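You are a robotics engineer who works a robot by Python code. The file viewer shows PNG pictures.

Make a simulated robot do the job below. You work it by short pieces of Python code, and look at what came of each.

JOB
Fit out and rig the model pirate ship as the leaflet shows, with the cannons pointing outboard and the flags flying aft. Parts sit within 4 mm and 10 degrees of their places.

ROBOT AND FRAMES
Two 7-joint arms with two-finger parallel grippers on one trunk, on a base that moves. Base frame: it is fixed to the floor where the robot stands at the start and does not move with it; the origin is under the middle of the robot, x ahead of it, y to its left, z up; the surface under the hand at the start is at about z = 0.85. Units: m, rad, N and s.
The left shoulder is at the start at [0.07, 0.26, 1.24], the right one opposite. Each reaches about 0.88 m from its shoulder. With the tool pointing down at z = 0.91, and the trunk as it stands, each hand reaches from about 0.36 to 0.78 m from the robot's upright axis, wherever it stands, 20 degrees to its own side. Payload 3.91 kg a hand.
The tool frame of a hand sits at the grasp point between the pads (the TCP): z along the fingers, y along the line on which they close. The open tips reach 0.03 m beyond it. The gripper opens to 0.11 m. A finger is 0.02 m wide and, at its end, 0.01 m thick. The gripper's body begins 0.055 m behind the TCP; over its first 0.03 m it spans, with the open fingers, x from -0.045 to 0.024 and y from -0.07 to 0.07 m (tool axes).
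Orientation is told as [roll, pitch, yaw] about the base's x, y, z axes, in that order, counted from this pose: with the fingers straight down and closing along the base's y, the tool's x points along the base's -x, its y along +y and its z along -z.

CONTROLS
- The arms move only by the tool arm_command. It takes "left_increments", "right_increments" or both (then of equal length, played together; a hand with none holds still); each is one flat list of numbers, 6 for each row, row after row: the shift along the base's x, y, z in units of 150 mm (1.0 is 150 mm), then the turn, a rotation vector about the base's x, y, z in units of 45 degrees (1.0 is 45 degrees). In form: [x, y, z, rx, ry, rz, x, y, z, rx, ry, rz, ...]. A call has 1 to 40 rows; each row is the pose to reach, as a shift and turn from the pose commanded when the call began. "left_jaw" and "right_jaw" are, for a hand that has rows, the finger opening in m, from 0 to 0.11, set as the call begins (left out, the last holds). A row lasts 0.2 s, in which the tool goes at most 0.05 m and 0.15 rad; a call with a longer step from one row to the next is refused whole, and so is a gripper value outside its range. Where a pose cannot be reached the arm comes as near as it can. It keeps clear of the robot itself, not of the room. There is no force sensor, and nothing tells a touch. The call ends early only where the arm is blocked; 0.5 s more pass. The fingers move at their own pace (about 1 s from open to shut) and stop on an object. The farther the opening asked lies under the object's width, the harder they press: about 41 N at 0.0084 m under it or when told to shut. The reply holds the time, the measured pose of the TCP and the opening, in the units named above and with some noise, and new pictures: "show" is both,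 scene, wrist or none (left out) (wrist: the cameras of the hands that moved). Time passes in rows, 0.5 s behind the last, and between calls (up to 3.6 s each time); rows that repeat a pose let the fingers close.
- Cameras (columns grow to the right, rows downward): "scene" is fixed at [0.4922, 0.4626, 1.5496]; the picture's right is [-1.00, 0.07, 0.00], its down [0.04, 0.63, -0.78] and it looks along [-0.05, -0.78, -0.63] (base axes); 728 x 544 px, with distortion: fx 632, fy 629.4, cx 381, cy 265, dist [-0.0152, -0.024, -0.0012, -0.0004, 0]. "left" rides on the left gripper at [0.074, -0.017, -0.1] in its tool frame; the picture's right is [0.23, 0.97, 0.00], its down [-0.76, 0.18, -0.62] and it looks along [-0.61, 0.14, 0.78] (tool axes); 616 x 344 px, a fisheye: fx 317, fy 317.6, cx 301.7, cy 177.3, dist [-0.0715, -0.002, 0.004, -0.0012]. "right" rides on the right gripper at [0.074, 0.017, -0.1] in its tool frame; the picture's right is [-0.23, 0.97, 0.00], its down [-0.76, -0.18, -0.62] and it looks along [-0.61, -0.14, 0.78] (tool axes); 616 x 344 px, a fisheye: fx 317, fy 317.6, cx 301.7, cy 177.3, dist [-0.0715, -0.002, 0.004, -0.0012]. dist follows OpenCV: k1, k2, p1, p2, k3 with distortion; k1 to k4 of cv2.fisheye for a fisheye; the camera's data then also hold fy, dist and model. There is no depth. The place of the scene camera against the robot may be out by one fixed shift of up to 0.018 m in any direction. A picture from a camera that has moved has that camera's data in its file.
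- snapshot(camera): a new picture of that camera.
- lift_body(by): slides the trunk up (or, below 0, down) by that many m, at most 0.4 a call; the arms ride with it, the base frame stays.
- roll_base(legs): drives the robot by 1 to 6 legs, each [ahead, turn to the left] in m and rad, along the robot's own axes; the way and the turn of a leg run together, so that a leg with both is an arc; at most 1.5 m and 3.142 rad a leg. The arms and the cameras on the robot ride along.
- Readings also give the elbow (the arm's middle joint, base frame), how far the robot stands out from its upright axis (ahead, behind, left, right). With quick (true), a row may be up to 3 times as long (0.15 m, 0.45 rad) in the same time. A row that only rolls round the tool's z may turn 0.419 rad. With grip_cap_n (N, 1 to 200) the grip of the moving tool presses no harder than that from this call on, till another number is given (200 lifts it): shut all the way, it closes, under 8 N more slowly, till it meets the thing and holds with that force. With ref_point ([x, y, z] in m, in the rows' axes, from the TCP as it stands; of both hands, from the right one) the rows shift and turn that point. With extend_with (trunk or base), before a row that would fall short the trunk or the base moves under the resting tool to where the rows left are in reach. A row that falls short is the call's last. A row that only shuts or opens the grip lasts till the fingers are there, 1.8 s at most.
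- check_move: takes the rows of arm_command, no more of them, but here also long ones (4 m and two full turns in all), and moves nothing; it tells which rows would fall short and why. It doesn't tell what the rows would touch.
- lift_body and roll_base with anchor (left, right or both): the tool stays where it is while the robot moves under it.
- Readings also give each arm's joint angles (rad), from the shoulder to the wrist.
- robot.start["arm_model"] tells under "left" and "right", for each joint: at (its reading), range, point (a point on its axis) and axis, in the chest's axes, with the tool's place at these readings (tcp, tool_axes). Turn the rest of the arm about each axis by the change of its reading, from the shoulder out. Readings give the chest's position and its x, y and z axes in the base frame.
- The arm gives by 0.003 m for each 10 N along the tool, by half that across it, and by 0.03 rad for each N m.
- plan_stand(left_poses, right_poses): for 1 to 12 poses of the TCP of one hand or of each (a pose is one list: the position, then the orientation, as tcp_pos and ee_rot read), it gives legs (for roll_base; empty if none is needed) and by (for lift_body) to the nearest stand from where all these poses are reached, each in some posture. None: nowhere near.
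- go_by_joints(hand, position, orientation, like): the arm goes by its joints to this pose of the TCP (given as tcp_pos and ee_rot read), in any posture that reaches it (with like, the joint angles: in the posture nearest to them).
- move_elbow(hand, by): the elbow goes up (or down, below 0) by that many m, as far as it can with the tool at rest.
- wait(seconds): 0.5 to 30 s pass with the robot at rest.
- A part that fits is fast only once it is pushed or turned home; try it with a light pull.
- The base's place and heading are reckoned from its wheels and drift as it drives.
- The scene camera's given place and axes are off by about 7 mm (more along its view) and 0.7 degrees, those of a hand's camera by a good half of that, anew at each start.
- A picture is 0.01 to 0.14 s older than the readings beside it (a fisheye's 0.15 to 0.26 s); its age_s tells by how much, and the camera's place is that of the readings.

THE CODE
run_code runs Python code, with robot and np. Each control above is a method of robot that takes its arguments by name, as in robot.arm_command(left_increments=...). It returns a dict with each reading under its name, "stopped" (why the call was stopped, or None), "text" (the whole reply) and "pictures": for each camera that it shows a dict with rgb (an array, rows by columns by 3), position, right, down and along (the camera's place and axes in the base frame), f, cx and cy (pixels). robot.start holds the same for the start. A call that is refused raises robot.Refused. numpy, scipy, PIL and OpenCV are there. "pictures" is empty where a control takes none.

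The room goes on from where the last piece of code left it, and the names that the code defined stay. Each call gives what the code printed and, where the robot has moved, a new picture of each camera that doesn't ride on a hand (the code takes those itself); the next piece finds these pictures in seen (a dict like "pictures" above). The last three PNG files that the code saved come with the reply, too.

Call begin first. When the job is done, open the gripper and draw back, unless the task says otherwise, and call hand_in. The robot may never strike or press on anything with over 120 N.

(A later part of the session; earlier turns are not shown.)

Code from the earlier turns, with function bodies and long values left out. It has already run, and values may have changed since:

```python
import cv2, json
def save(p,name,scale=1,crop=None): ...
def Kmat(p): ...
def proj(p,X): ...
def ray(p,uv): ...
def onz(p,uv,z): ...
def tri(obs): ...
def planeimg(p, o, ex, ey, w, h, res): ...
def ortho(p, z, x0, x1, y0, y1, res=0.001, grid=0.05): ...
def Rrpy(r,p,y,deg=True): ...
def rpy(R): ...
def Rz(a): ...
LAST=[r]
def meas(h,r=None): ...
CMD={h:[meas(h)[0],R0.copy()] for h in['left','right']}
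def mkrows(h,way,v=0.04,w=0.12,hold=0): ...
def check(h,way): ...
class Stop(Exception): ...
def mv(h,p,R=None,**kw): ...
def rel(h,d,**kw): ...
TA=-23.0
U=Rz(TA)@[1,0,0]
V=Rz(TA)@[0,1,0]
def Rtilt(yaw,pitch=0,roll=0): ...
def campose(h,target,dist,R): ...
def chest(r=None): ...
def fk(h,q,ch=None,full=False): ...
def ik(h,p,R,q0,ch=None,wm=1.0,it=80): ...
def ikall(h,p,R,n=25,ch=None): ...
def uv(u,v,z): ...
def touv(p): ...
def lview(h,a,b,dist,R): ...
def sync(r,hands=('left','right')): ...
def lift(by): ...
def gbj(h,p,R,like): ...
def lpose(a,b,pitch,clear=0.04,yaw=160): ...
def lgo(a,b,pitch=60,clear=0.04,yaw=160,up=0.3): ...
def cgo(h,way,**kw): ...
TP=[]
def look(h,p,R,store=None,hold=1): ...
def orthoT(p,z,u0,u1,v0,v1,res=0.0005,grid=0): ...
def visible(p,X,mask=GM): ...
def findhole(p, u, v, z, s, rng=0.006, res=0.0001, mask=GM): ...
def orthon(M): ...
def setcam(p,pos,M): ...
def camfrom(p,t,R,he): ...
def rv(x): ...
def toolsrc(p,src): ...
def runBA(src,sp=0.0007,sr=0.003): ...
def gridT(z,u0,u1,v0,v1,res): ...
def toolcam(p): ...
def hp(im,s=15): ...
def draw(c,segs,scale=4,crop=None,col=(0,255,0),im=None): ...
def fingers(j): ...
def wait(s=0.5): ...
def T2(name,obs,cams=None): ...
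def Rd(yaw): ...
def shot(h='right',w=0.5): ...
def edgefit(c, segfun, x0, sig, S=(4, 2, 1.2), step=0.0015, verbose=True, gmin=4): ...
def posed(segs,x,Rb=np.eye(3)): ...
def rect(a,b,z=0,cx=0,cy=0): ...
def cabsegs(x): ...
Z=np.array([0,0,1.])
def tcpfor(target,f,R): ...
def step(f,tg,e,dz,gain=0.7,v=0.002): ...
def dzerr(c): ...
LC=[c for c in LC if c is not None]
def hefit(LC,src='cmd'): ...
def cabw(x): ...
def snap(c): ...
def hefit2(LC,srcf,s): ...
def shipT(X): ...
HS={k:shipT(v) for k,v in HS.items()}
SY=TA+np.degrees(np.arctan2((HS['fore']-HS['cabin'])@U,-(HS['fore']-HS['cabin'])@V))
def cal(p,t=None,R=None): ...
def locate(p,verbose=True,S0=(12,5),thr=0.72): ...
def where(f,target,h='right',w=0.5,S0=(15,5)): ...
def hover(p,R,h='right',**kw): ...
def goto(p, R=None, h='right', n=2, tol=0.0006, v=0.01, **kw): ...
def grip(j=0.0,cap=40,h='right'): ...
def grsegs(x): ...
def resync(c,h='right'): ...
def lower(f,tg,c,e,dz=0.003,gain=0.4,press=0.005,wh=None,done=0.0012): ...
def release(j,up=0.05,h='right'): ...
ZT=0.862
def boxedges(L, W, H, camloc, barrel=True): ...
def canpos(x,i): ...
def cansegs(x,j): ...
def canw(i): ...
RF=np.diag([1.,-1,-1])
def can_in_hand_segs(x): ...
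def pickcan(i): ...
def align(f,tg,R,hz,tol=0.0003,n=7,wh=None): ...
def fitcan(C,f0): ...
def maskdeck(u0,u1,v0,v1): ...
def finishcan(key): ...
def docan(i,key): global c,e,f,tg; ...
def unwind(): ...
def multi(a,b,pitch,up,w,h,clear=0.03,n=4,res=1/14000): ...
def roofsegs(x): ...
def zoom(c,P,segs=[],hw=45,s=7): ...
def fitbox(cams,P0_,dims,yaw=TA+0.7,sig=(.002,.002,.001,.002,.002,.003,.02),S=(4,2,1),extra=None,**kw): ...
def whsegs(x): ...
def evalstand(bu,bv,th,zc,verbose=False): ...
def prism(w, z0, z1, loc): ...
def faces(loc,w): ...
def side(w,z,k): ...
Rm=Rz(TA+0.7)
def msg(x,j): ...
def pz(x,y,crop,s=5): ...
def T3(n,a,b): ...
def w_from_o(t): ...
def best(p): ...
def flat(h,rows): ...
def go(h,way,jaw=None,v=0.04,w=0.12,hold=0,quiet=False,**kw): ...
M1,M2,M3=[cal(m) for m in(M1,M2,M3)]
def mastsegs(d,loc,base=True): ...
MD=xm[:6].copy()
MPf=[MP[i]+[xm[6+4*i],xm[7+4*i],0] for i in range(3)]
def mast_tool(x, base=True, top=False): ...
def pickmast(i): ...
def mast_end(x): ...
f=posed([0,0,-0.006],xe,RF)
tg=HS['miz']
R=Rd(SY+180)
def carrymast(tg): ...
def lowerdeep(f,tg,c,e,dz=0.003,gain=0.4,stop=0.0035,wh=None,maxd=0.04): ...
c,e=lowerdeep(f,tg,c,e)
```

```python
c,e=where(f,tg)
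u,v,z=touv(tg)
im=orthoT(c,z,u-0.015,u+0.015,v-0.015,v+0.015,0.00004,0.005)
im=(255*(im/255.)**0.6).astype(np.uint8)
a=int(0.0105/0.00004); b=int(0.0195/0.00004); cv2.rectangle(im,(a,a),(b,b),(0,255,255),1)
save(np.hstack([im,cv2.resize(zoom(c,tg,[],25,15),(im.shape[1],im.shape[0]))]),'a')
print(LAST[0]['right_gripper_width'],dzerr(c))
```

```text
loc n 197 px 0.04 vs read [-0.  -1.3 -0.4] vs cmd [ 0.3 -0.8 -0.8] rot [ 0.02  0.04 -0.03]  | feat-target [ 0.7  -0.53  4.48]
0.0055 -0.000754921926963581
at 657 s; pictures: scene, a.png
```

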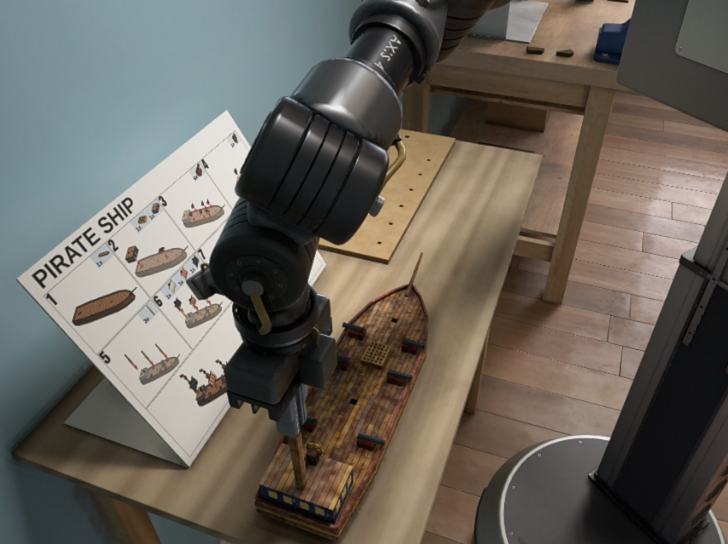

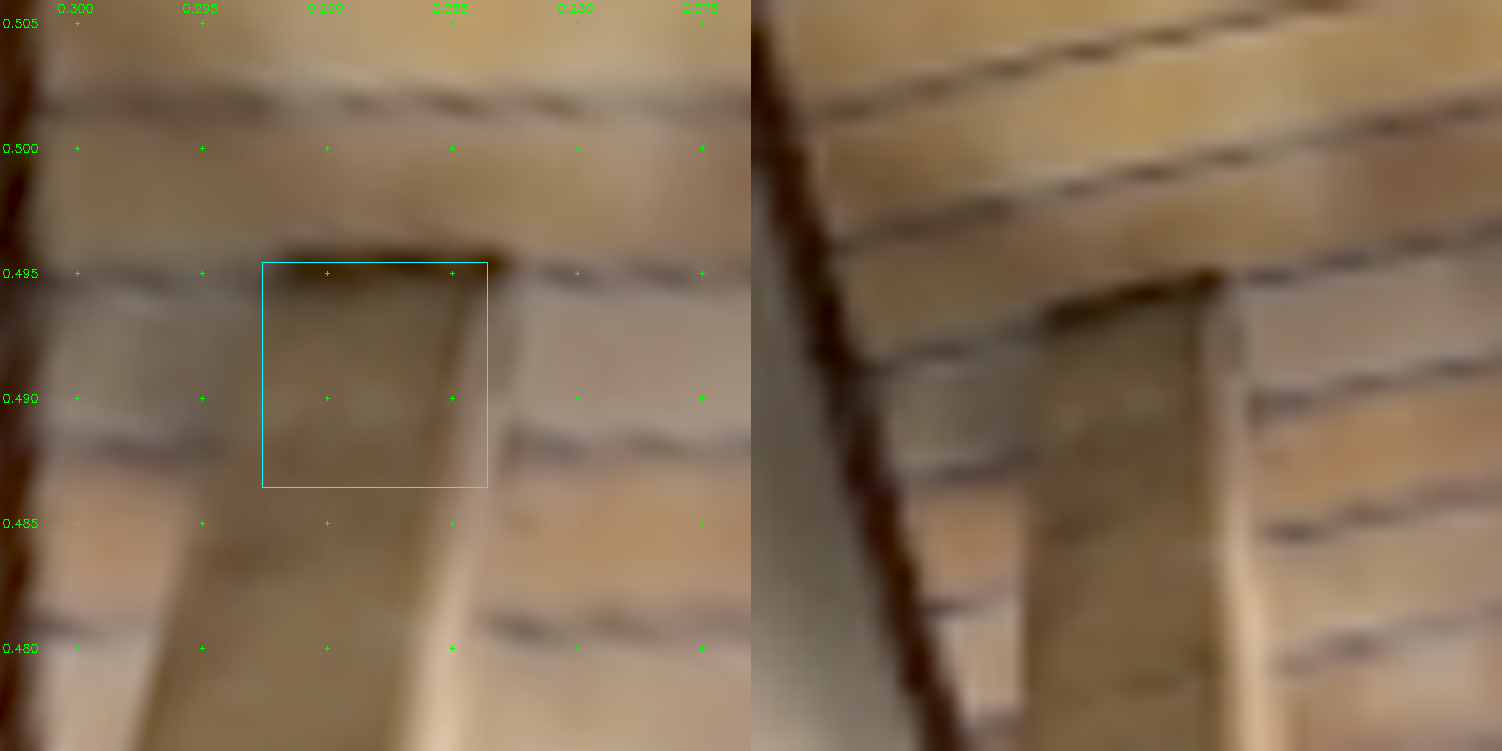

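```python
tg=HS['miz']+uv(0.0007,-0.0006,0); e=e-uv(0.0007,-0.0006,0)
c,e=lowerdeep(f,tg,c,e,gain=0.3)
save(c,'a',2); save(snap('scene'),'c',6,(240,380,380,544))
```

```text
loc n 197 px 0.04 vs read [-0.4 -1.3  0.3] vs cmd [ 0.1 -0.1  0.3] rot [ 0.   -0.04 -0.01]  | feat-target [-0.1   0.69  2.56]
loc n 201 px 0.04 vs read [ 0.2 -1.3  0.1] vs cmd [ 0.1 -0.2 -0.4] rot [ 0.07 -0.01 -0.02]  | feat-target [-0.07  0.56 -1.12]
loc n 199 px 0.04 vs read [-0.4 -1.2  1.2] vs cmd [ 0.2  0.2 -0.7] rot [ 0.07 -0.01 -0.03]  | feat-target [-0.01  0.76 -4.44]
loc n 198 px 0.04 vs read [ 0.3 -1.1  1. ] vs cmd [ 0.7 -0.4 -0.5] rot [ 0.07  0.06 -0.03]  | feat-target [ 0.38 -0.04 -7.26]
loc n 195 px 0.03 vs read [-0.1 -0.6 -0.4] vs cmd [-0.6 -0.4 -1. ] rot [ 0.06 -0.36 -0.04]  | feat-target [ -0.07  -0.03 -10.72]
loc n 193 px 0.04 vs read [-0.9 -0.8 -0.3] vs cmd [-0.5 -0.4 -0.3] rot [ 0.15 -0.33 -0.04]  | feat-target [ -0.02   0.15 -13.06]
loc n 193 px 0.04 vs read [-0.2  0.4 -0.5] vs cmd [-0.2 -0.5  1.8] rot [ 0.36 -0.16 -0.03]  | feat-target [ -0.13   0.57 -14.  ]
loc n 193 px 0.04 vs read [ 0.2 -0.5 -0.5] vs cmd [-0.7 -0.1  3.8] rot [ 0.26 -0.37 -0.04]  | feat-target [ -0.11   0.7  -13.92]
loc n 194 px 0.03 vs read [-0.5  0.2  0.2] vs cmd [-0.3 -0.2  0.9] rot [ 0.28 -0.19  0.01]  | feat-target [ -0.13   0.7  -13.84]
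STOPPED AT -13.84
at 669 s; pictures: scene, a.png, c.png
```

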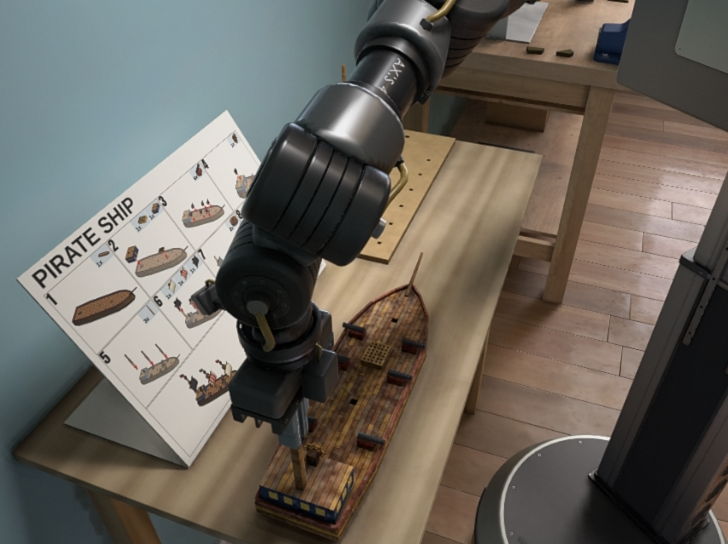

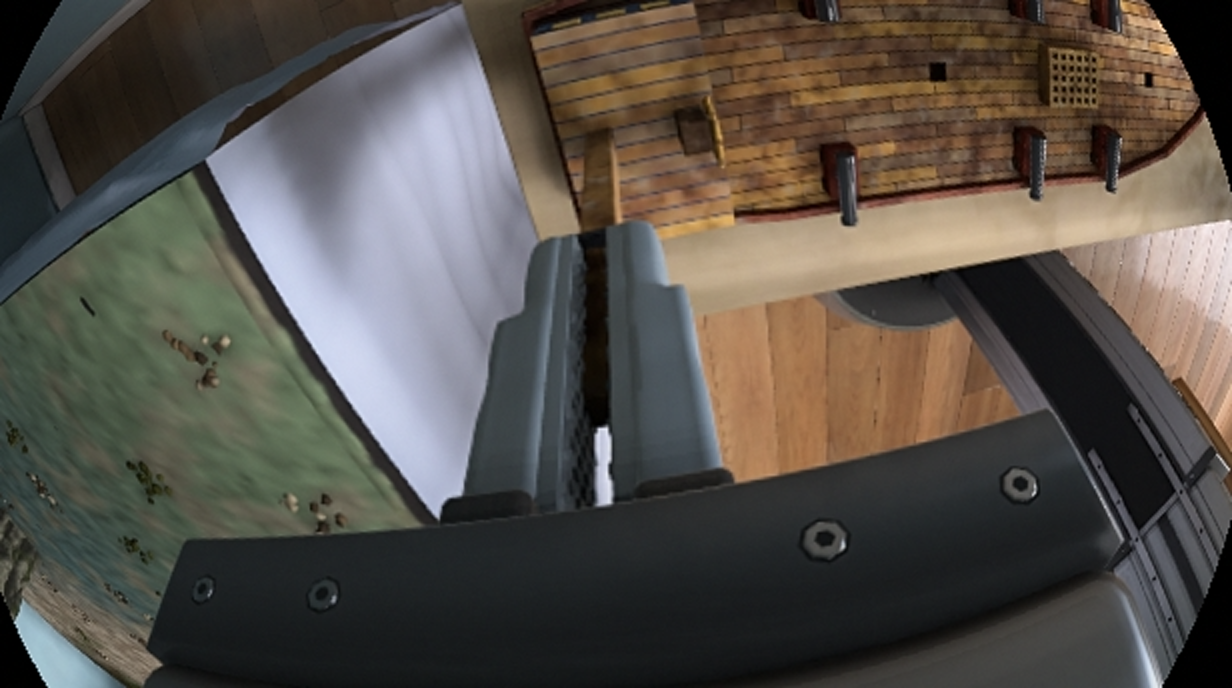

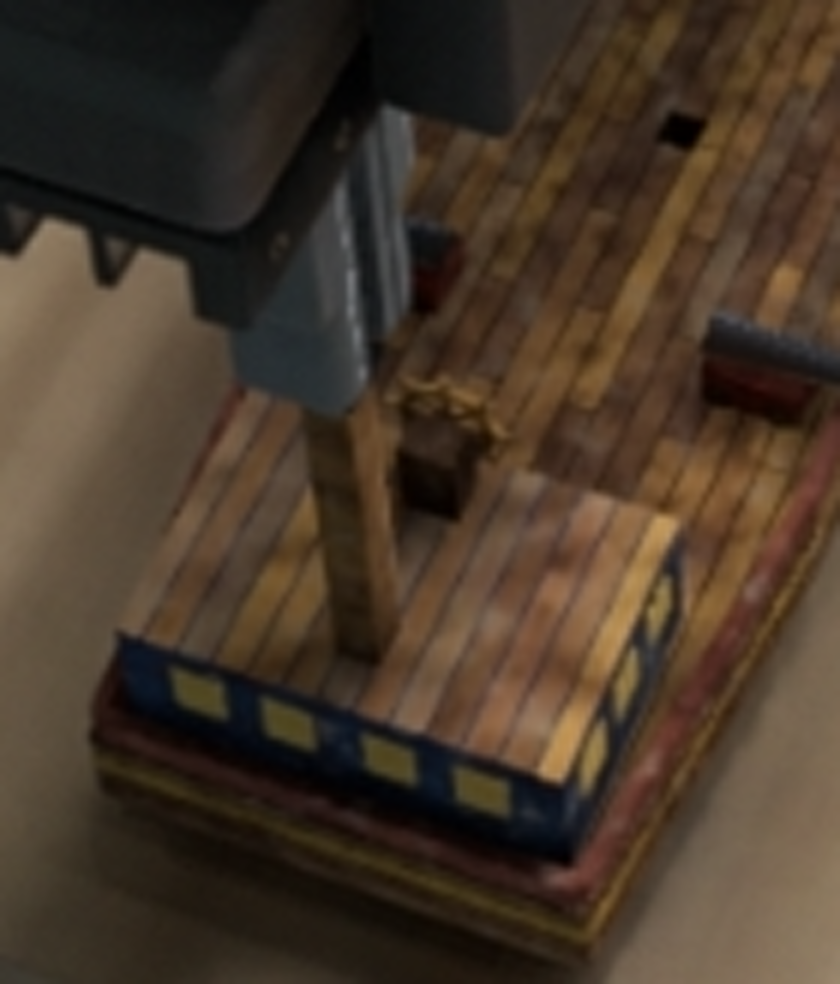

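```python
def release2(j,up):
    rel('right',[0,0,0],jaw=j,hold=4,quiet=True); rel('right',Z*up,v=0.015,hold=1,quiet=True)
release2(0.035,0.075)
A=locate(shot()); print(); resync(A)
Rs=Rz(SY)
def shipmast(cams,key,x0=None,upper_only=False,verbose=True):
    # origin: axis at deck level; collar etc. are 8 mm lower than on the tray
    d=MD.copy(); d[3]-=0.008; d[4]-=0.008; P=HS[key]
    def sg(x,j):
        loc=Rs.T@(cams[j]['position']-P)
        s=mastsegs(d,loc,False)
        return np.array(s)@(rv(x[2]*U+x[3]*V)@Rs).T+P+U*x[0]+V*x[1]+Z*x[4]
    x=edgefit(list(cams),sg,np.zeros(5) if x0 is None else x0,[.0005,.0005,.03,.03,.001],S=(4,2,1),step=0.001,gmin=3,verbose=verbose)
    top=rv(x[2]*U+x[3]*V)@(Z*d[4])+P+U*x[0]+V*x[1]+Z*x[4]
    print(key,'top',touv(top),'offset from plumb mm',np.round(touv(top-P)[:2]*1000,1))
    return x,top,sg
B=locate(hover(uv(0.491,0.24,1.115),Rd(67))); print()
x,top,sg=shipmast([A,B],'miz')
save(np.hstack([zoom(k,HS['miz']+Z*0.08,sg(x,j),90,4) for j,k in enumerate([A,B])]),'a')
```

```text
loc n 214 px 0.05 vs read [-0.2 -1.6  0.1] vs cmd [-1.1  0.2  0.4] rot [0.06 0.12 0.08]
loc n 41 px 0.04 vs read [-0.9 -0.3 -0.5] vs cmd [ 0.6  0.4 -0.1] rot [-0.11 -0.13 -0.03]
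edgefit n 326 med px 0.30 x [ -0.7   -0.31 -14.37   5.46  -2.71]
miz top [0.491  0.2897 1.0535] offset from plumb mm [0.1 1.7]
at 676 s; pictures: scene, a.png
```

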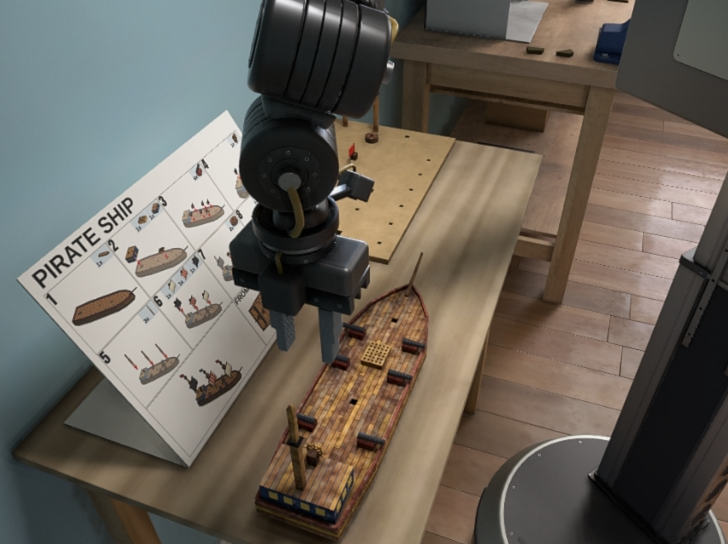

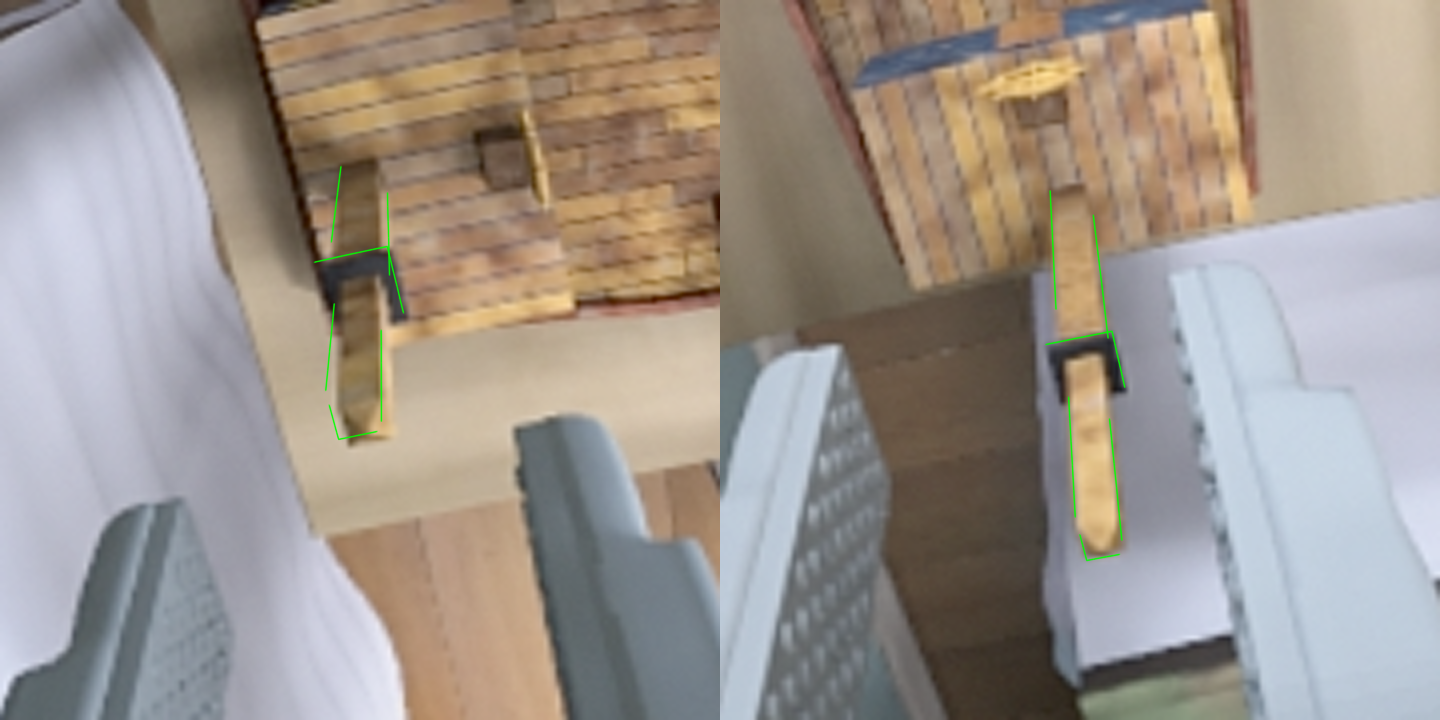

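```python
def totray(z=1.07,yaw=135):
    cgo('right',[(uv(0.50,0.1,max(CMD['right'][0][2],1.115)),Rd(135)),(uv(0.55,-0.13,max(CMD['right'][0][2],1.115)),Rd(157)),(uv(0.6,-0.25,z),Rd(157))],quiet=True)
    cgo('right',[(uv(0.65,-0.45,z),Rd(157)),(uv(0.67,-0.58,z),Rd(yaw))],quiet=True); print(LAST[0]['right_joint angles']); resync(shot())
def fitmasthand(C,f0):
    xe=edgefit(toolcam(C),mast_end,np.r_[f0[0],0,f0[2],0,0,0,0.0089,0.0083],[.001,.001,.0001,.01,.005,.002,.0002,.0001],S=(2,1.2,1),step=0.0007,gmin=3)
    return xe,posed([0,0,-0.012],xe,RF)
totray()
B,C,f0=pickmast(1)
xe,f=fitmasthand(C,f0); print(f)
save(zoom(toolcam(C),[0,0,0.08],mast_end(xe),50,8),'b')
tg=HS['main']; R=Rd(SY+180)
carrymast(tg)
c,e=align(f,tg,R,0.003)
def holeview(c,tg,s=0.009):
    u,v,z=touv(tg); im=orthoT(c,z,u-0.015,u+0.015,v-0.015,v+0.015,0.00004,0.005); im=(255*(im/255.)**0.6).astype(np.uint8)
    a=int((0.015-s/2)/0.00004); b=int((0.015+s/2)/0.00004); cv2.rectangle(im,(a,a),(b,b),(0,255,255),1); return im
save(holeview(c,tg),'a')
```

```text
[1.29, 2.155, -1.763, 1.705, -1.126, 0.099, -0.686]
goto err [ 0.5 -0.7 -0.7] jaw 0.0302
edgefit n 249 med px 0.26 x [-0.12 -0.43 -0.18]
tray offset [ 0.0571 -0.4419 -0.1842]
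goto err [-0.6 -0.5 -0.3] jaw 0.0302
grip 0.0055
expected in hand [ -0.3089   0.0646 128.9827]
edgefit n 212 med px 0.20 x [ -0.75  -0.07 128.98   4.44   1.05  -0.01   8.91   8.3 ]
[-0.0007 -0.0001  0.141 ]
[1.241, 1.602, -1.52, 2.37, -1.367, -0.195, 0.117]
[1.808, 0.328, -1.997, 1.705, -1.197, 0.173, 0.733] [-0.0328, -0.2013, 1.3802]
loc n 275 px 0.04 vs read [0.9 0.2 0.5] vs cmd [0.2 1.9 0.8] rot [ 0.   -0.02 -0.07]  | feat-target [ 0.22  1.87 22.77]
loc n 271 px 0.04 vs read [ 0.5 -0.   0.3] vs cmd [-0.8 -1.7 -0.6] rot [ 0.02 -0.11 -0.  ]  | feat-target [-0.53 -1.43  4.38]
loc n 270 px 0.04 vs read [-0.2 -0.8  0.1] vs cmd [-0.  -0.4  0.4] rot [ 0.01 -0.01  0.  ]  | feat-target [-0.17 -0.81  3.83]
loc n 268 px 0.05 vs read [ 0.1 -0.4  0. ] vs cmd [ 0.  -0.3 -0.6] rot [ 0.04 -0.   -0.01]  | feat-target [-0.03 -0.4   2.63]
loc n 271 px 0.04 vs read [ 0.6 -0.2  0.1] vs cmd [-0.3  1.   0.5] rot [-0.04  0.01  0.01]  | feat-target [-0.31  0.82  3.41]
loc n 269 px 0.04 vs read [ 0.2 -0.1  0. ] vs cmd [ 0.1 -0.4  0.1] rot [ 0.04 -0.02 -0.02]  | feat-target [ 0.06 -0.03  3.25]
at 714 s; pictures: scene, b.png, a.png
```

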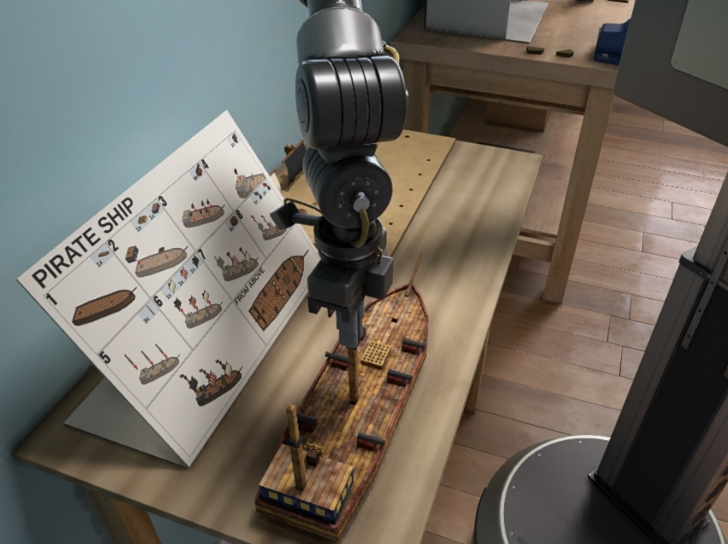

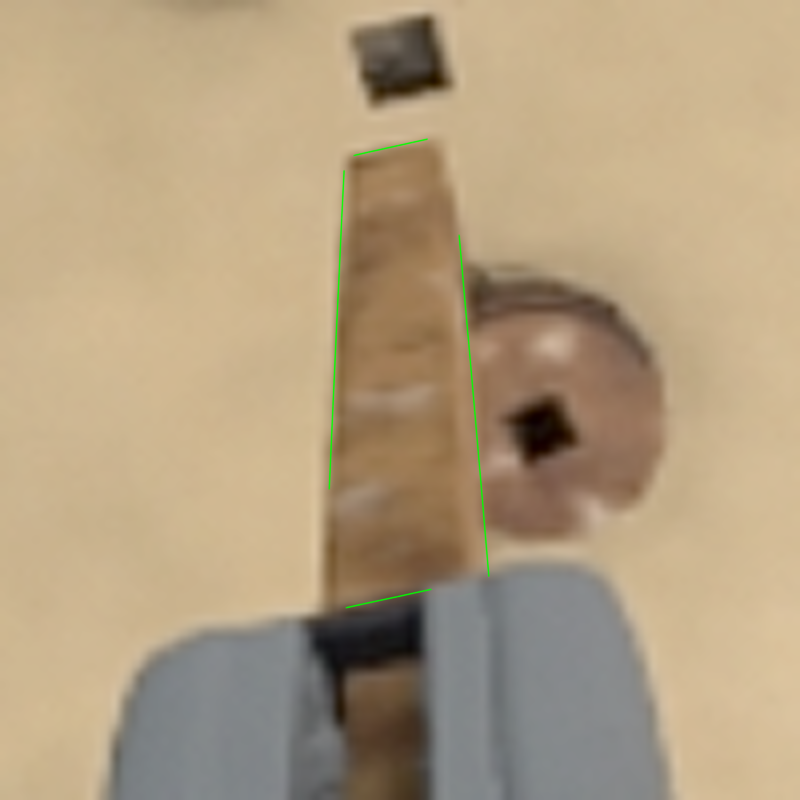

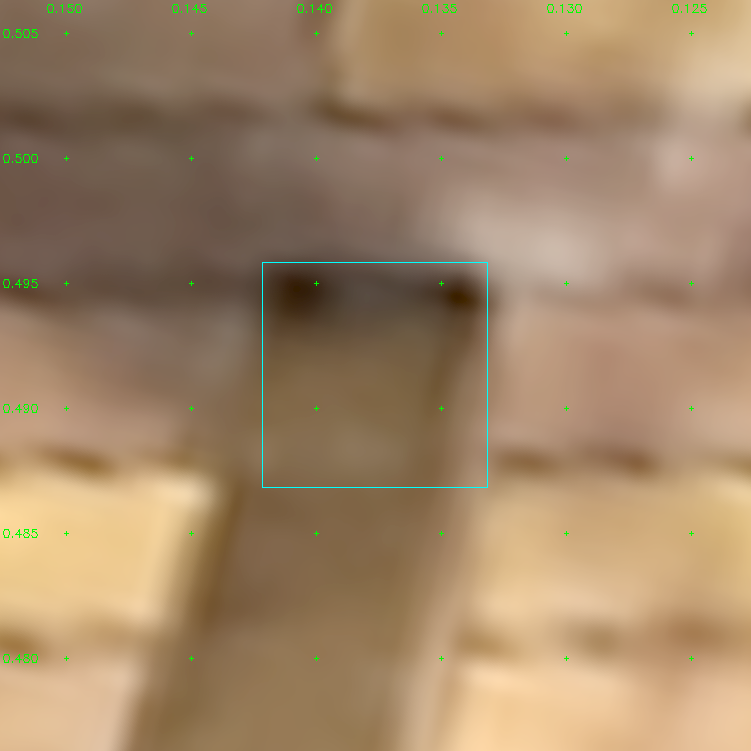

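```python
def enter(f,tg,c,e,depth=0.003,wh=None,offs=((0,0),(0.0007,0),(-0.0007,0),(0,0.0007),(0,-0.0007),(0.0012,0.0006),(0.0012,-0.0006))):
    wh=wh or where
    for o in offs:
        t2=tg+uv(o[0],o[1],0); e=e-uv(o[0],o[1],0)+(tgl-tg if o!=offs[0] else 0); tgl=t2
        if o!=offs[0]:
            rel('right',Z*(dzerr(c)+0.0015),v=0.002,hold=1,quiet=True)
            c,e=align(f,t2,c['tool'][1],0.0015,n=4,wh=wh)
        for k in range(8):
            rel('right',-0.5*np.array([e[0],e[1],0])-Z*0.0018,v=0.002,hold=1,quiet=True)
            c,e=wh(f,t2)
            if e[2]<-depth: print('entered with offset',o); return t2,c,e
            if dzerr(c)>0.002: break
        print('rim at',round(e[2]*1000,1))
    raise Stop()
t2,c,e=enter(f,tg,c,e)
c,e=lowerdeep(f,t2,c,e,dz=0.004,gain=0.3)
```

```text
loc n 270 px 0.04 vs read [ 0.7  0.1 -0.4] vs cmd [0.  0.2 0.5] rot [-0.02  0.03  0.02]  | feat-target [0.01 0.14 1.99]
loc n 274 px 0.04 vs read [ 0.3  0.5 -0.1] vs cmd [ 0.4 -0.4  0.1] rot [-0.06  0.01  0.01]  | feat-target [ 0.42 -0.61 -0.3 ]
loc n 271 px 0.05 vs read [0.5 0.3 0.6] vs cmd [ 0.9 -0.3  0.4] rot [-0.    0.04  0.  ]  | feat-target [ 0.63 -0.05 -1.77]
loc n 267 px 0.03 vs read [ 1.3 -0.  -0. ] vs cmd [ 1.2  0.  -0. ] rot [0.01 0.07 0.  ]  | feat-target [ 0.51  0.27 -4.  ]
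entered with offset (0, 0)
loc n 271 px 0.04 vs read [ 0.6 -0.5  0.8] vs cmd [0.7 0.2 0.3] rot [-0.02 -0.07  0.02]  | feat-target [ 0.24  0.32 -7.69]
loc n 276 px 0.04 vs read [ 0.  -0.7  0.4] vs cmd [ 0.7 -0.1 -0.5] rot [ 0.18 -0.09  0.01]  | feat-target [  0.23   0.42 -12.45]
loc n 276 px 0.04 vs read [ 0.2 -1.2  0.1] vs cmd [ 1.8 -0.2  0. ] rot [0.12 0.34 0.03]  | feat-target [  0.15   0.02 -15.93]
loc n 273 px 0.04 vs read [-0. -1. -0.] vs cmd [1.5 0.1 0.2] rot [0.04 0.2  0.01]  | feat-target [  0.15   0.12 -19.79]
loc n 274 px 0.04 vs read [ 0.1 -0.3 -0.2] vs cmd [1.  0.3 3.6] rot [ 0.06 -0.01 -0.01]  | feat-target [  0.2    0.34 -20.38]
loc n 273 px 0.04 vs read [ 0.3  0.2 -0. ] vs cmd [1.1 0.6 5.5] rot [-0.02  0.03  0.02]  | feat-target [  0.2    0.45 -20.42]
loc n 274 px 0.04 vs read [ 0.4  0.4 -0.1] vs cmd [1.  0.4 0.9] rot [ 0.05 -0.    0.  ]  | feat-target [  0.18   0.46 -20.33]
STOPPED AT -20.33
at 727 s; pictures: scene
```

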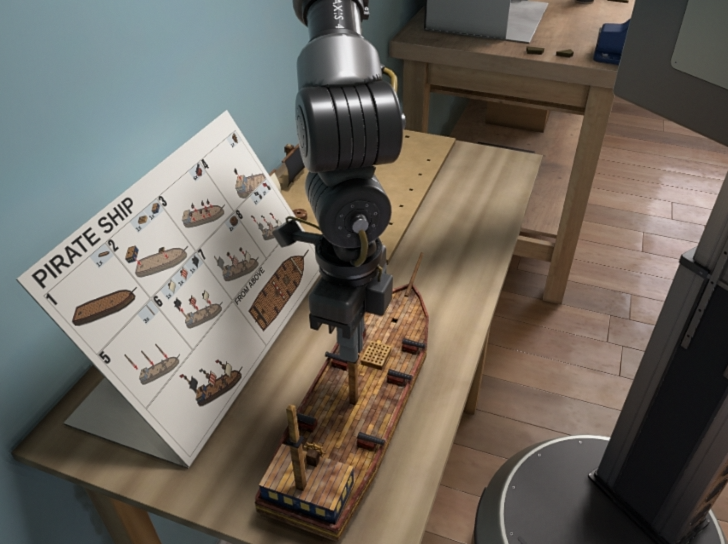

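```python
release2(0.035,0.085)
A=locate(shot()); print(); resync(A)
h2=lambda m:(np.array(m)+0.5)/2-0.5
print('table back corner',touv(onz(M2,h2((287,182)),0.85)),'tray corner',touv(onz(M2,h2((328,195)),ZT)))
k=cal(TP[2],*TP[2]['tcp']); print('table back edge',[touv(onz(k,h2(m),0.85)) for m in[(1050,138),(600,180),(300,248)]])
k=LC[0]; print('baseboard foot',[touv(onz(k,h2(m),0.0)) for m in[(503,345),(577,505)]])
k=LC[5]; print('baseboard foot',[touv(onz(k,h2(m),0.0)) for m in[(52,168),(245,5)]])
save(np.hstack([orthoT(LC[i],0.0,0.6,1.2,0.0,1.0,0.0015,0.1) for i in(0,5)]),'a')
save(A,'b',2)
```

```text
loc n 250 px 0.04 vs read [ 0.1 -0.6 -0.2] vs cmd [ 0.3 -1.4  0.2] rot [ 0.01  0.   -0.01]
table back corner [ 0.8841 -0.6582  0.85  ] tray corner [ 0.8552 -0.6455  0.862 ]
table back edge [array([ 0.8888, -0.6576,  0.85  ]), array([ 0.8841, -0.3485,  0.85  ]), array([ 0.8833, -0.1414,  0.85  ])]
baseboard foot [array([0.868 , 0.9379, 0.    ]), array([0.8487, 1.5175, 0.    ])]
baseboard foot [array([0.8053, 1.7091, 0.    ]), array([0.8571, 0.9141, 0.    ])]
at 731 s; pictures: scene, a.png, b.png
```

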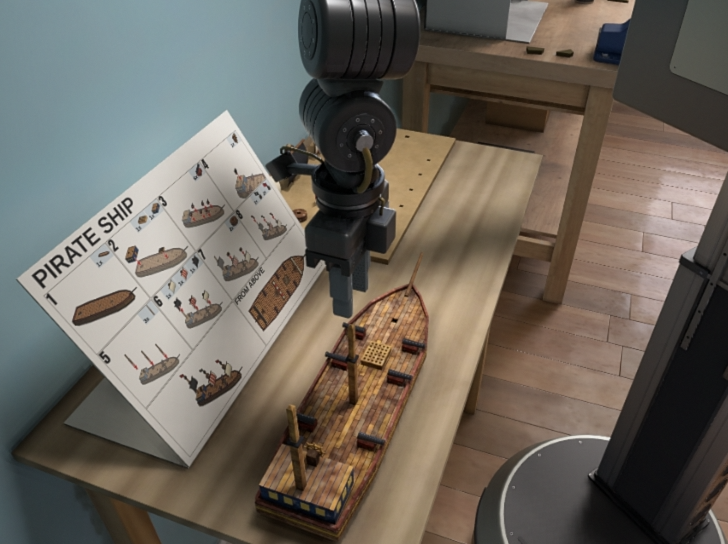

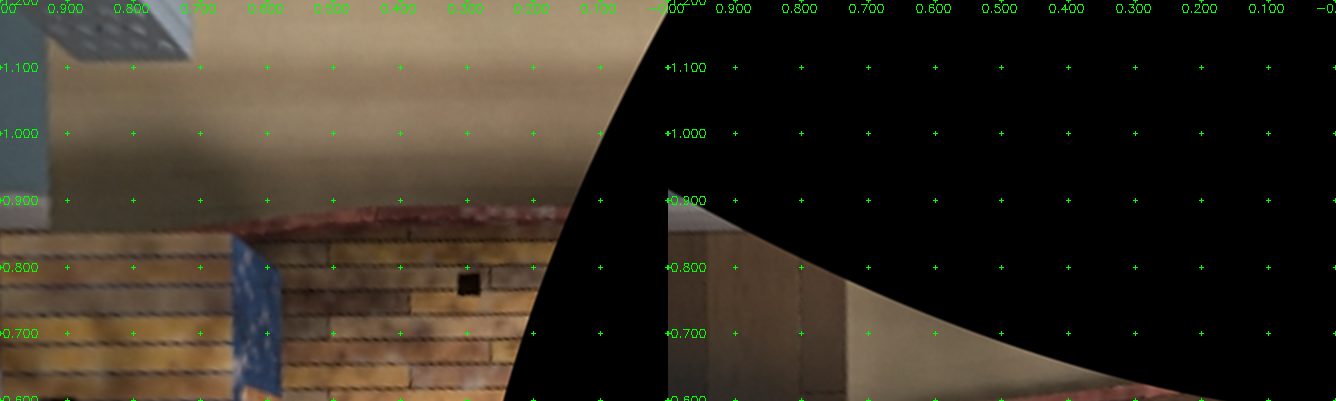

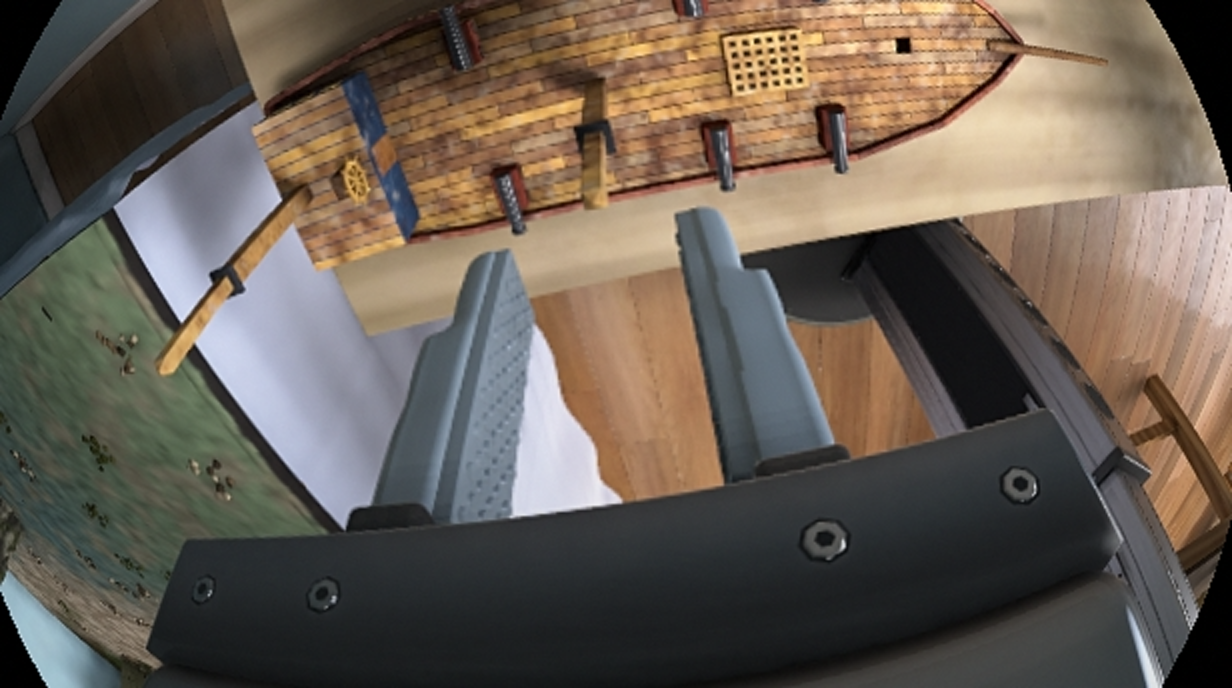

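```python
PT=-12
Rk=Rtilt(TA+0.7,PT); RFt=Rk.T@Rz(TA+0.7+180); print(RFt)
def clearance():
    q=LAST[0]['right_joint angles']; P,RR,pts,axs=fk('right',q,None,True)
    pts=np.array([w_from_o(p) for p in pts]); P=w_from_o(P)
    body=[P+RR@np.array([x,y,z]) for x in(-0.045,0.024) for y in(-0.07,0.07) for z in(-0.055,-0.085)]+[P+RR@np.array([0.095,0.017,-0.1])]
    print('u of elbow,j5,j6',np.round(pts[[3,4,5]]@U,3),'z',np.round(pts[[3,4,5],2],3),'body max u',round(max(b@U for b in body),3),'q',q)
totray(1.08,110)
cgo('right',[(uv(0.70,-0.61,1.07),Rtilt(45,-6)),(uv(0.74,-0.615,1.065),Rk)],quiet=True,jaw=0.03); clearance()
print(check('right',[(MPf[2]+Z*0.2,Rk),(MPf[2]+Z*0.13,Rk)]))
A=hover(uv(0.785,-0.615,1.06),Rk); clearance(); resync(A)
save(A,'a',2); save(snap('scene'),'b',4,(260,0,460,160))
```

```text
[[ 0.9781  0.     -0.2079]
 [ 0.     -1.      0.    ]
 [-0.2079 -0.     -0.9781]]
NO: right hand would fall short: row 1, 2, 3 (row 1: joint 5 at its end (1 is at the shoulder); short by 0.192 m and 0.0 rad; another posture of the arm reaches the last pose; with extend_with the robot looks for a place from which the rows are in reach)
Traceback (most recent call last):
  File "code82", line 9, in <module>
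    totray(1.08,110)
    ~~~~~~^^^^^^^^^^
  File "code79", line 4, in totray
    cgo('right',[(uv(0.65,-0.45,z),Rd(157)),(uv(0.67,-0.58,z),Rd(yaw))],quiet=True); print(LAST[0]['right_joint angles']); resync(shot())
    ~~~^^^^^^^^^^^^^^^^^^^^^^^^^^^^^^^^^^^^^^^^^^^^^^^^^^^^^^^^^^^^^^^^^^^^^^^^^^^^
  File "code18", line 4, in cgo
    if not c.startswith('every'): print('NO:',c); raise Stop()
                                                  ^^^^^^^^^^^^
Stop
at 735 s; pictures: scene
```

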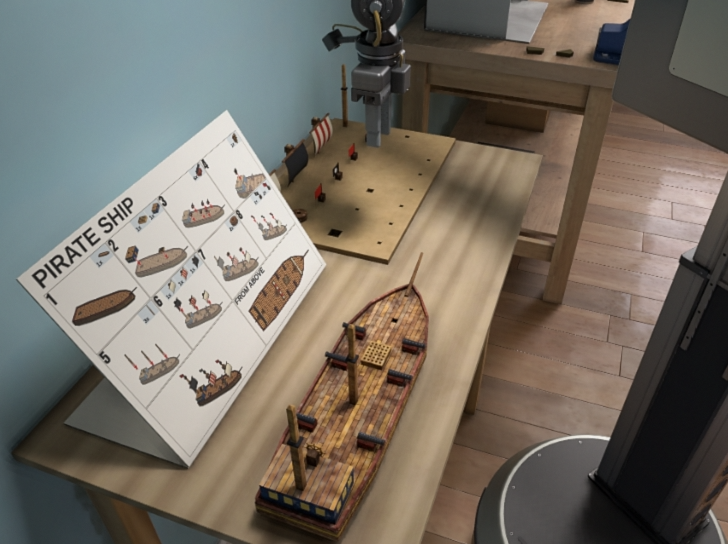

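```python
print(LAST[0]['right_joint angles'],LAST[0]['chest position'],LAST[0]['right_elbow'])
def trunk(z=1.42):
    by=z-LAST[0]['chest position'][2]
    if abs(by)>0.008:
        r=robot.lift_body(by=float(by)); LAST[0]=r; print('trunk',r['stopped'],r['chest position'][2])
    resync(shot())
def tryways(ways,**kw):
    for w in ways:
        c=check('right',w)
        if c.startswith('every'):
            go('right',w,quiet=True,**kw); print('q',LAST[0]['right_joint angles']); return
        print('no:',c[:90])
    raise Stop()
trunk(1.42)
Rk=Rtilt(TA+0.7,PT)
tryways([[(uv(0.61,-0.26,z),Rd(157)),(uv(0.65,-0.45,z),Rd(135)),(uv(0.67,-0.58,z),Rd(90)),(uv(0.70,-0.61,1.06),Rtilt(30,-6)),(uv(0.74,-0.615,1.06),Rk),(uv(0.76,-0.615,1.06),Rk)] for z in(1.05,1.03,1.07,1.0)],jaw=0.03)
clearance()
print(check('right',[(MPf[2]+Z*0.2,Rk),(MPf[2]+Z*0.13,Rk)]))
A=hover(uv(0.785,-0.615,1.06),Rk); clearance(); resync(A)
save(A,'a',2); save(snap('scene'),'b',4,(260,0,460,160))
```

```text
[1.988, 1.503, -2.145, 2.391, -1.44, -0.096, 0.246] [-0.0319, -0.2002, 1.3758] [0.3984, -0.6845, 1.3831]
trunk None 1.4211
q [1.82, 2.122, -1.95, 1.311, -1.173, -0.106, 1.677]
u of elbow,j5,j6 [0.475 0.704 0.719] z [1.369 1.322 1.246] body max u 0.791 q [1.82, 2.122, -1.95, 1.311, -1.173, -0.106, 1.677]
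every row is in reach
u of elbow,j5,j6 [0.501 0.73  0.746] z [1.373 1.322 1.247] body max u 0.818 q [1.836, 2.04, -1.991, 1.185, -1.15, -0.058, 1.646]
at 745 s; pictures: scene, a.png, b.png
```

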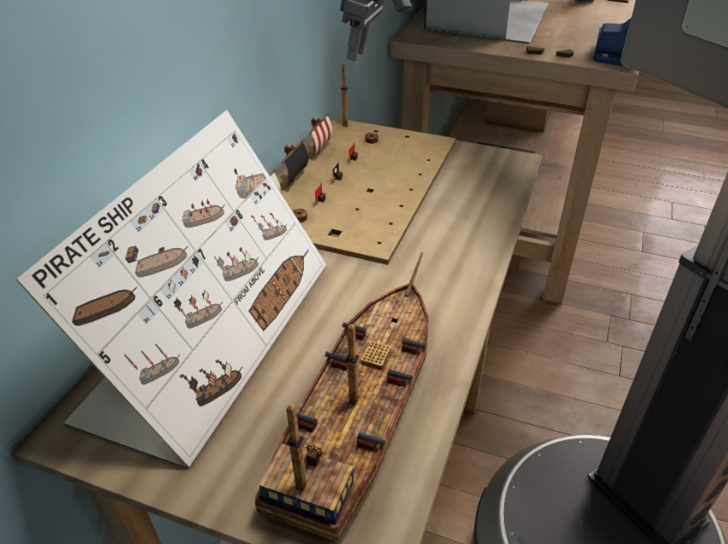

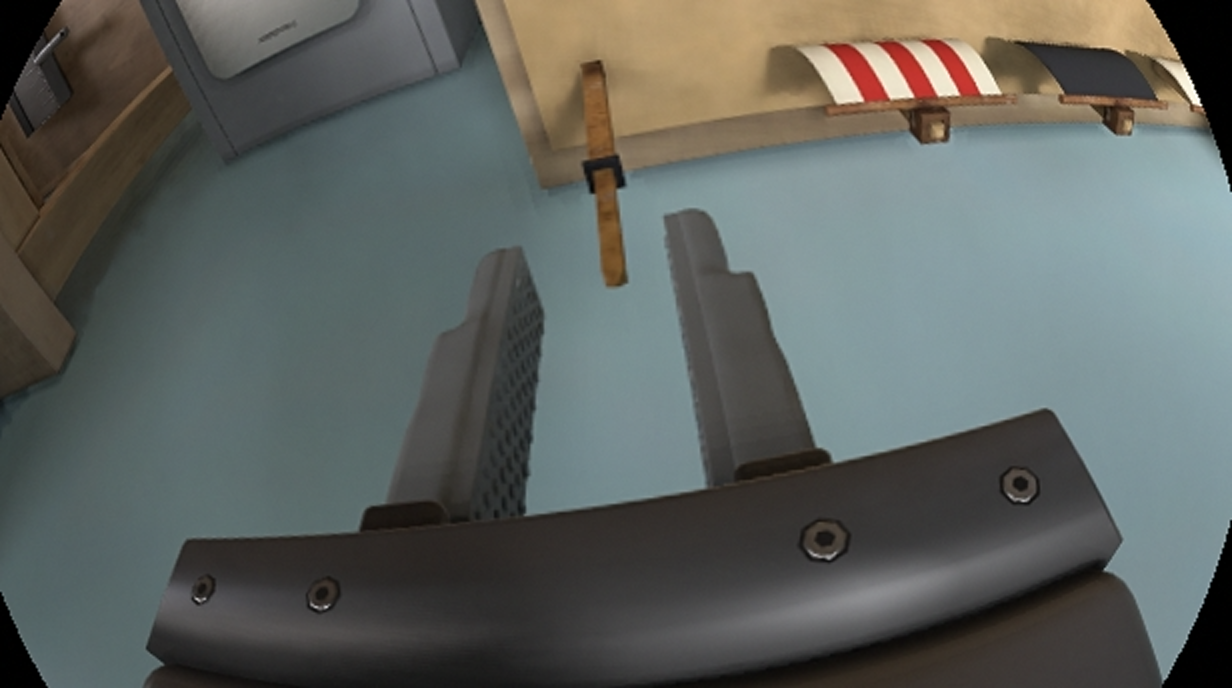

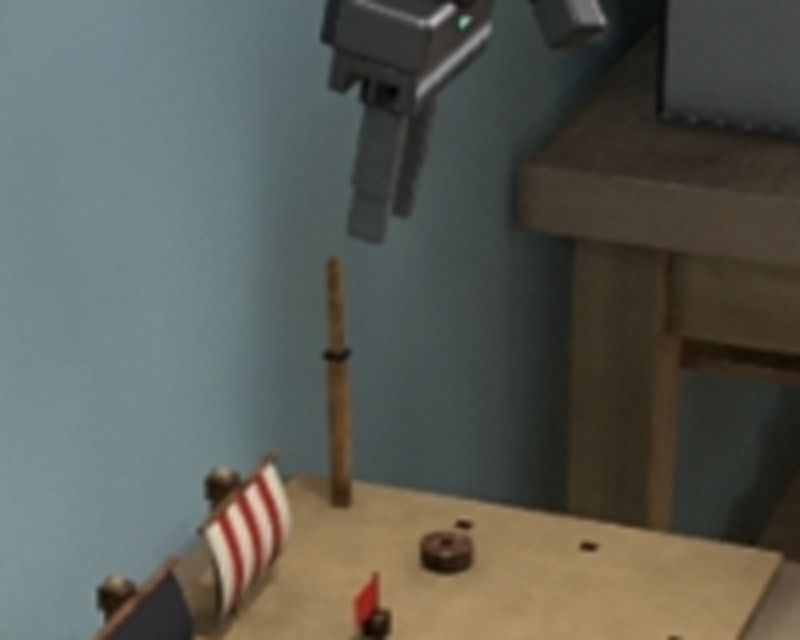

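```python
P=MPf[2]
def fitmastworld(A,P):
    loc=Rm.T@(A['position']-P)
    sg=lambda x: np.array(mastsegs(MD,loc))@Rm.T+P+x
    d=edgefit(A,sg,[0,0,0],[.001,.001,.0003],S=(2.5,1.2),step=0.001,gmin=3); print('tray offset',touv(d)*1000); return np.array([d[0],d[1],0])
d1=fitmastworld(A,P)
A=goto(P+Z*0.19-U*0.002,Rk,n=1,v=0.02); resync(A); d2=fitmastworld(A,P)
P=P+(d1+d2)*0.42
A=goto(P+Z*0.130-U*0.002,Rk,v=0.015); clearance()
B=grip(cap=40)
rel('right',Z*0.02,v=0.004,quiet=True); rel('right',Z*0.04-U*0.02,v=0.02,hold=2,quiet=True)
C=shot(); resync(C)
t,Rr=B['tool']; f0=Rr.T@(P-t); print('expected in hand',f0*1000)
def mast_end2(x):
    loc=np.array([0.09,-0.016,0.2]); w1,wc,w2,zc,zt,th=MD
    s=prism(x[6],-0.004,zc-0.025,loc)+[side(wc*0.4,zc-th,0)]+[side(x[6]*0.8,0,0)]
    s=np.array(s); s[2,:,0]=wc/2; s[3,:,0]=x[6]/2; s[3,:,2]=-x[7]
    return posed(s,np.r_[f0+RFt@x[:3],x[3:6]],RFt)
xe=edgefit(toolcam(C),mast_end2,np.r_[0,0,0,0,0,0,0.0089,0.0088],[.001,.001,.0001,.01,.005,.002,.0002,.0001],S=(2,1.2,1),step=0.0007,gmin=3)
f=posed([0,0,-0.012],np.r_[f0+RFt@(xe[:3]*[0.7,1,1]),xe[3:6]],RFt); print(f)
save(np.hstack([zoom(toolcam(k),[-0.01,0,0.06],mast_end2(xe),70,5) for k in(B,C)]),'a')
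```

```text
edgefit n 262 med px 0.17 x [0.05 1.04 0.35]
tray offset [-0.3652  0.98    0.351 ]
goto err [-0.  -0.2 -0.2] jaw 0.0305
edgefit n 262 med px 0.18 x [-0.26  1.14  0.06]
tray offset [-0.6833  0.9461  0.0582]
goto err [-0.8 -1.1 -0.1] jaw 0.0305
u of elbow,j5,j6 [0.545 0.759 0.776] z [1.343 1.253 1.178] body max u 0.847 q [2.08, 1.913, -2.45, 0.923, -0.949, 0.089, 1.627]
grip 0.0051
expected in hand [ 24.2185   0.7134 127.4529]
edgefit n 226 med px 0.20 x [ 1.13 -0.04  0.01 -7.43  6.62  0.35  8.57  8.83]
[0.0276 0.0008 0.139 ]
at 756 s; pictures: scene, a.png
```

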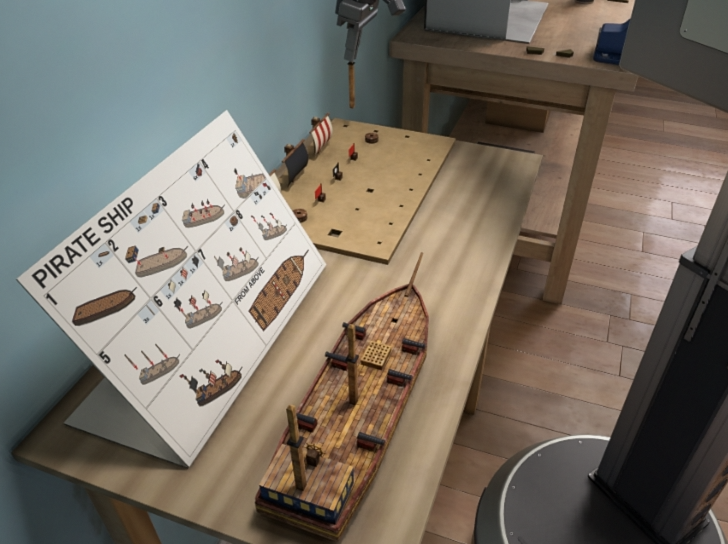

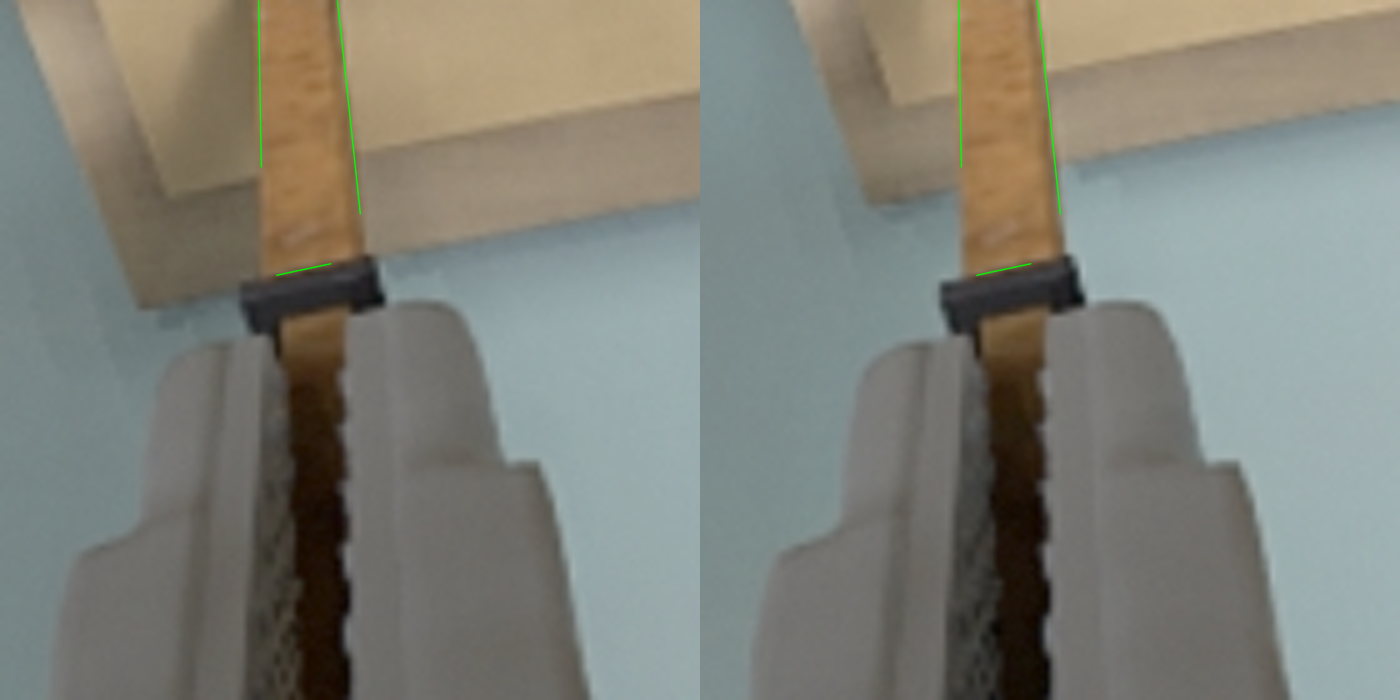

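```python
save(zoom(toolcam(C),f,mast_end2(xe),40,9),'b')
tg=HS['fore']; R=Rtilt(SY+180,PT)
cgo('right',[(uv(0.70,-0.612,1.06),Rk),(uv(0.66,-0.58,1.06),Rtilt(60,PT))],quiet=True)
tryways([[(uv(0.65,-0.5,z),Rtilt(y,PT)),(uv(0.6,-0.28,z),Rtilt(y,PT)),(uv(0.57,-0.14,1.10),R),(tcpfor(tg+Z*0.07,f,R),R)] for z in(1.06,1.045) for y in(135,100)])
resync(shot())
cgo('right',[(tcpfor(tg+Z*0.018,f,R),R)],v=0.02,hold=2,quiet=True)
c,e=align(f,tg,R,0.003)
save(holeview(c,tg),'a'); save(c,'c',2)
```

```text
q [1.525, 0.808, -1.765, 2.124, -1.26, 0.014, 0.661]
loc n 234 px 0.05 vs read [-0.1  0.   0.7] vs cmd [-0.   0.2  1. ] rot [-0.13  0.13  0.08]  | feat-target [-0.37 -0.12 18.97]
loc n 238 px 0.04 vs read [ 0.4 -0.2  0.6] vs cmd [-0.8 -0.5 -0.4] rot [-0.   -0.    0.02]  | feat-target [-0.81 -0.49  4.2 ]
loc n 241 px 0.05 vs read [-0.3 -0.8  0. ] vs cmd [-0.5 -1.1 -0.1] rot [ 0.   -0.03 -0.01]  | feat-target [-0.69 -1.22  3.25]
loc n 238 px 0.05 vs read [-0.4 -0.8  0.5] vs cmd [ 0.5 -0.4 -0. ] rot [ 0.04 -0.   -0.01]  | feat-target [ 0.31 -0.67  3.05]
loc n 240 px 0.04 vs read [ 0.1 -0.8  1.5] vs cmd [-0.   0.7 -0.1] rot [-0.02  0.03  0.02]  | feat-target [-0.02  0.42  2.93]
loc n 239 px 0.04 vs read [ 0.2 -0.7  1.5] vs cmd [ 0.   0.3 -0. ] rot [-0.01 -0.   -0.01]  | feat-target [0.04 0.44 2.93]
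loc n 240 px 0.04 vs read [-0.2 -0.3  1. ] vs cmd [-0.5 -0.8 -0.1] rot [-0.04 -0.02  0.01]  | feat-target [-0.46 -0.8   2.9 ]
at 777 s; pictures: scene, b.png, a.png, c.png
```

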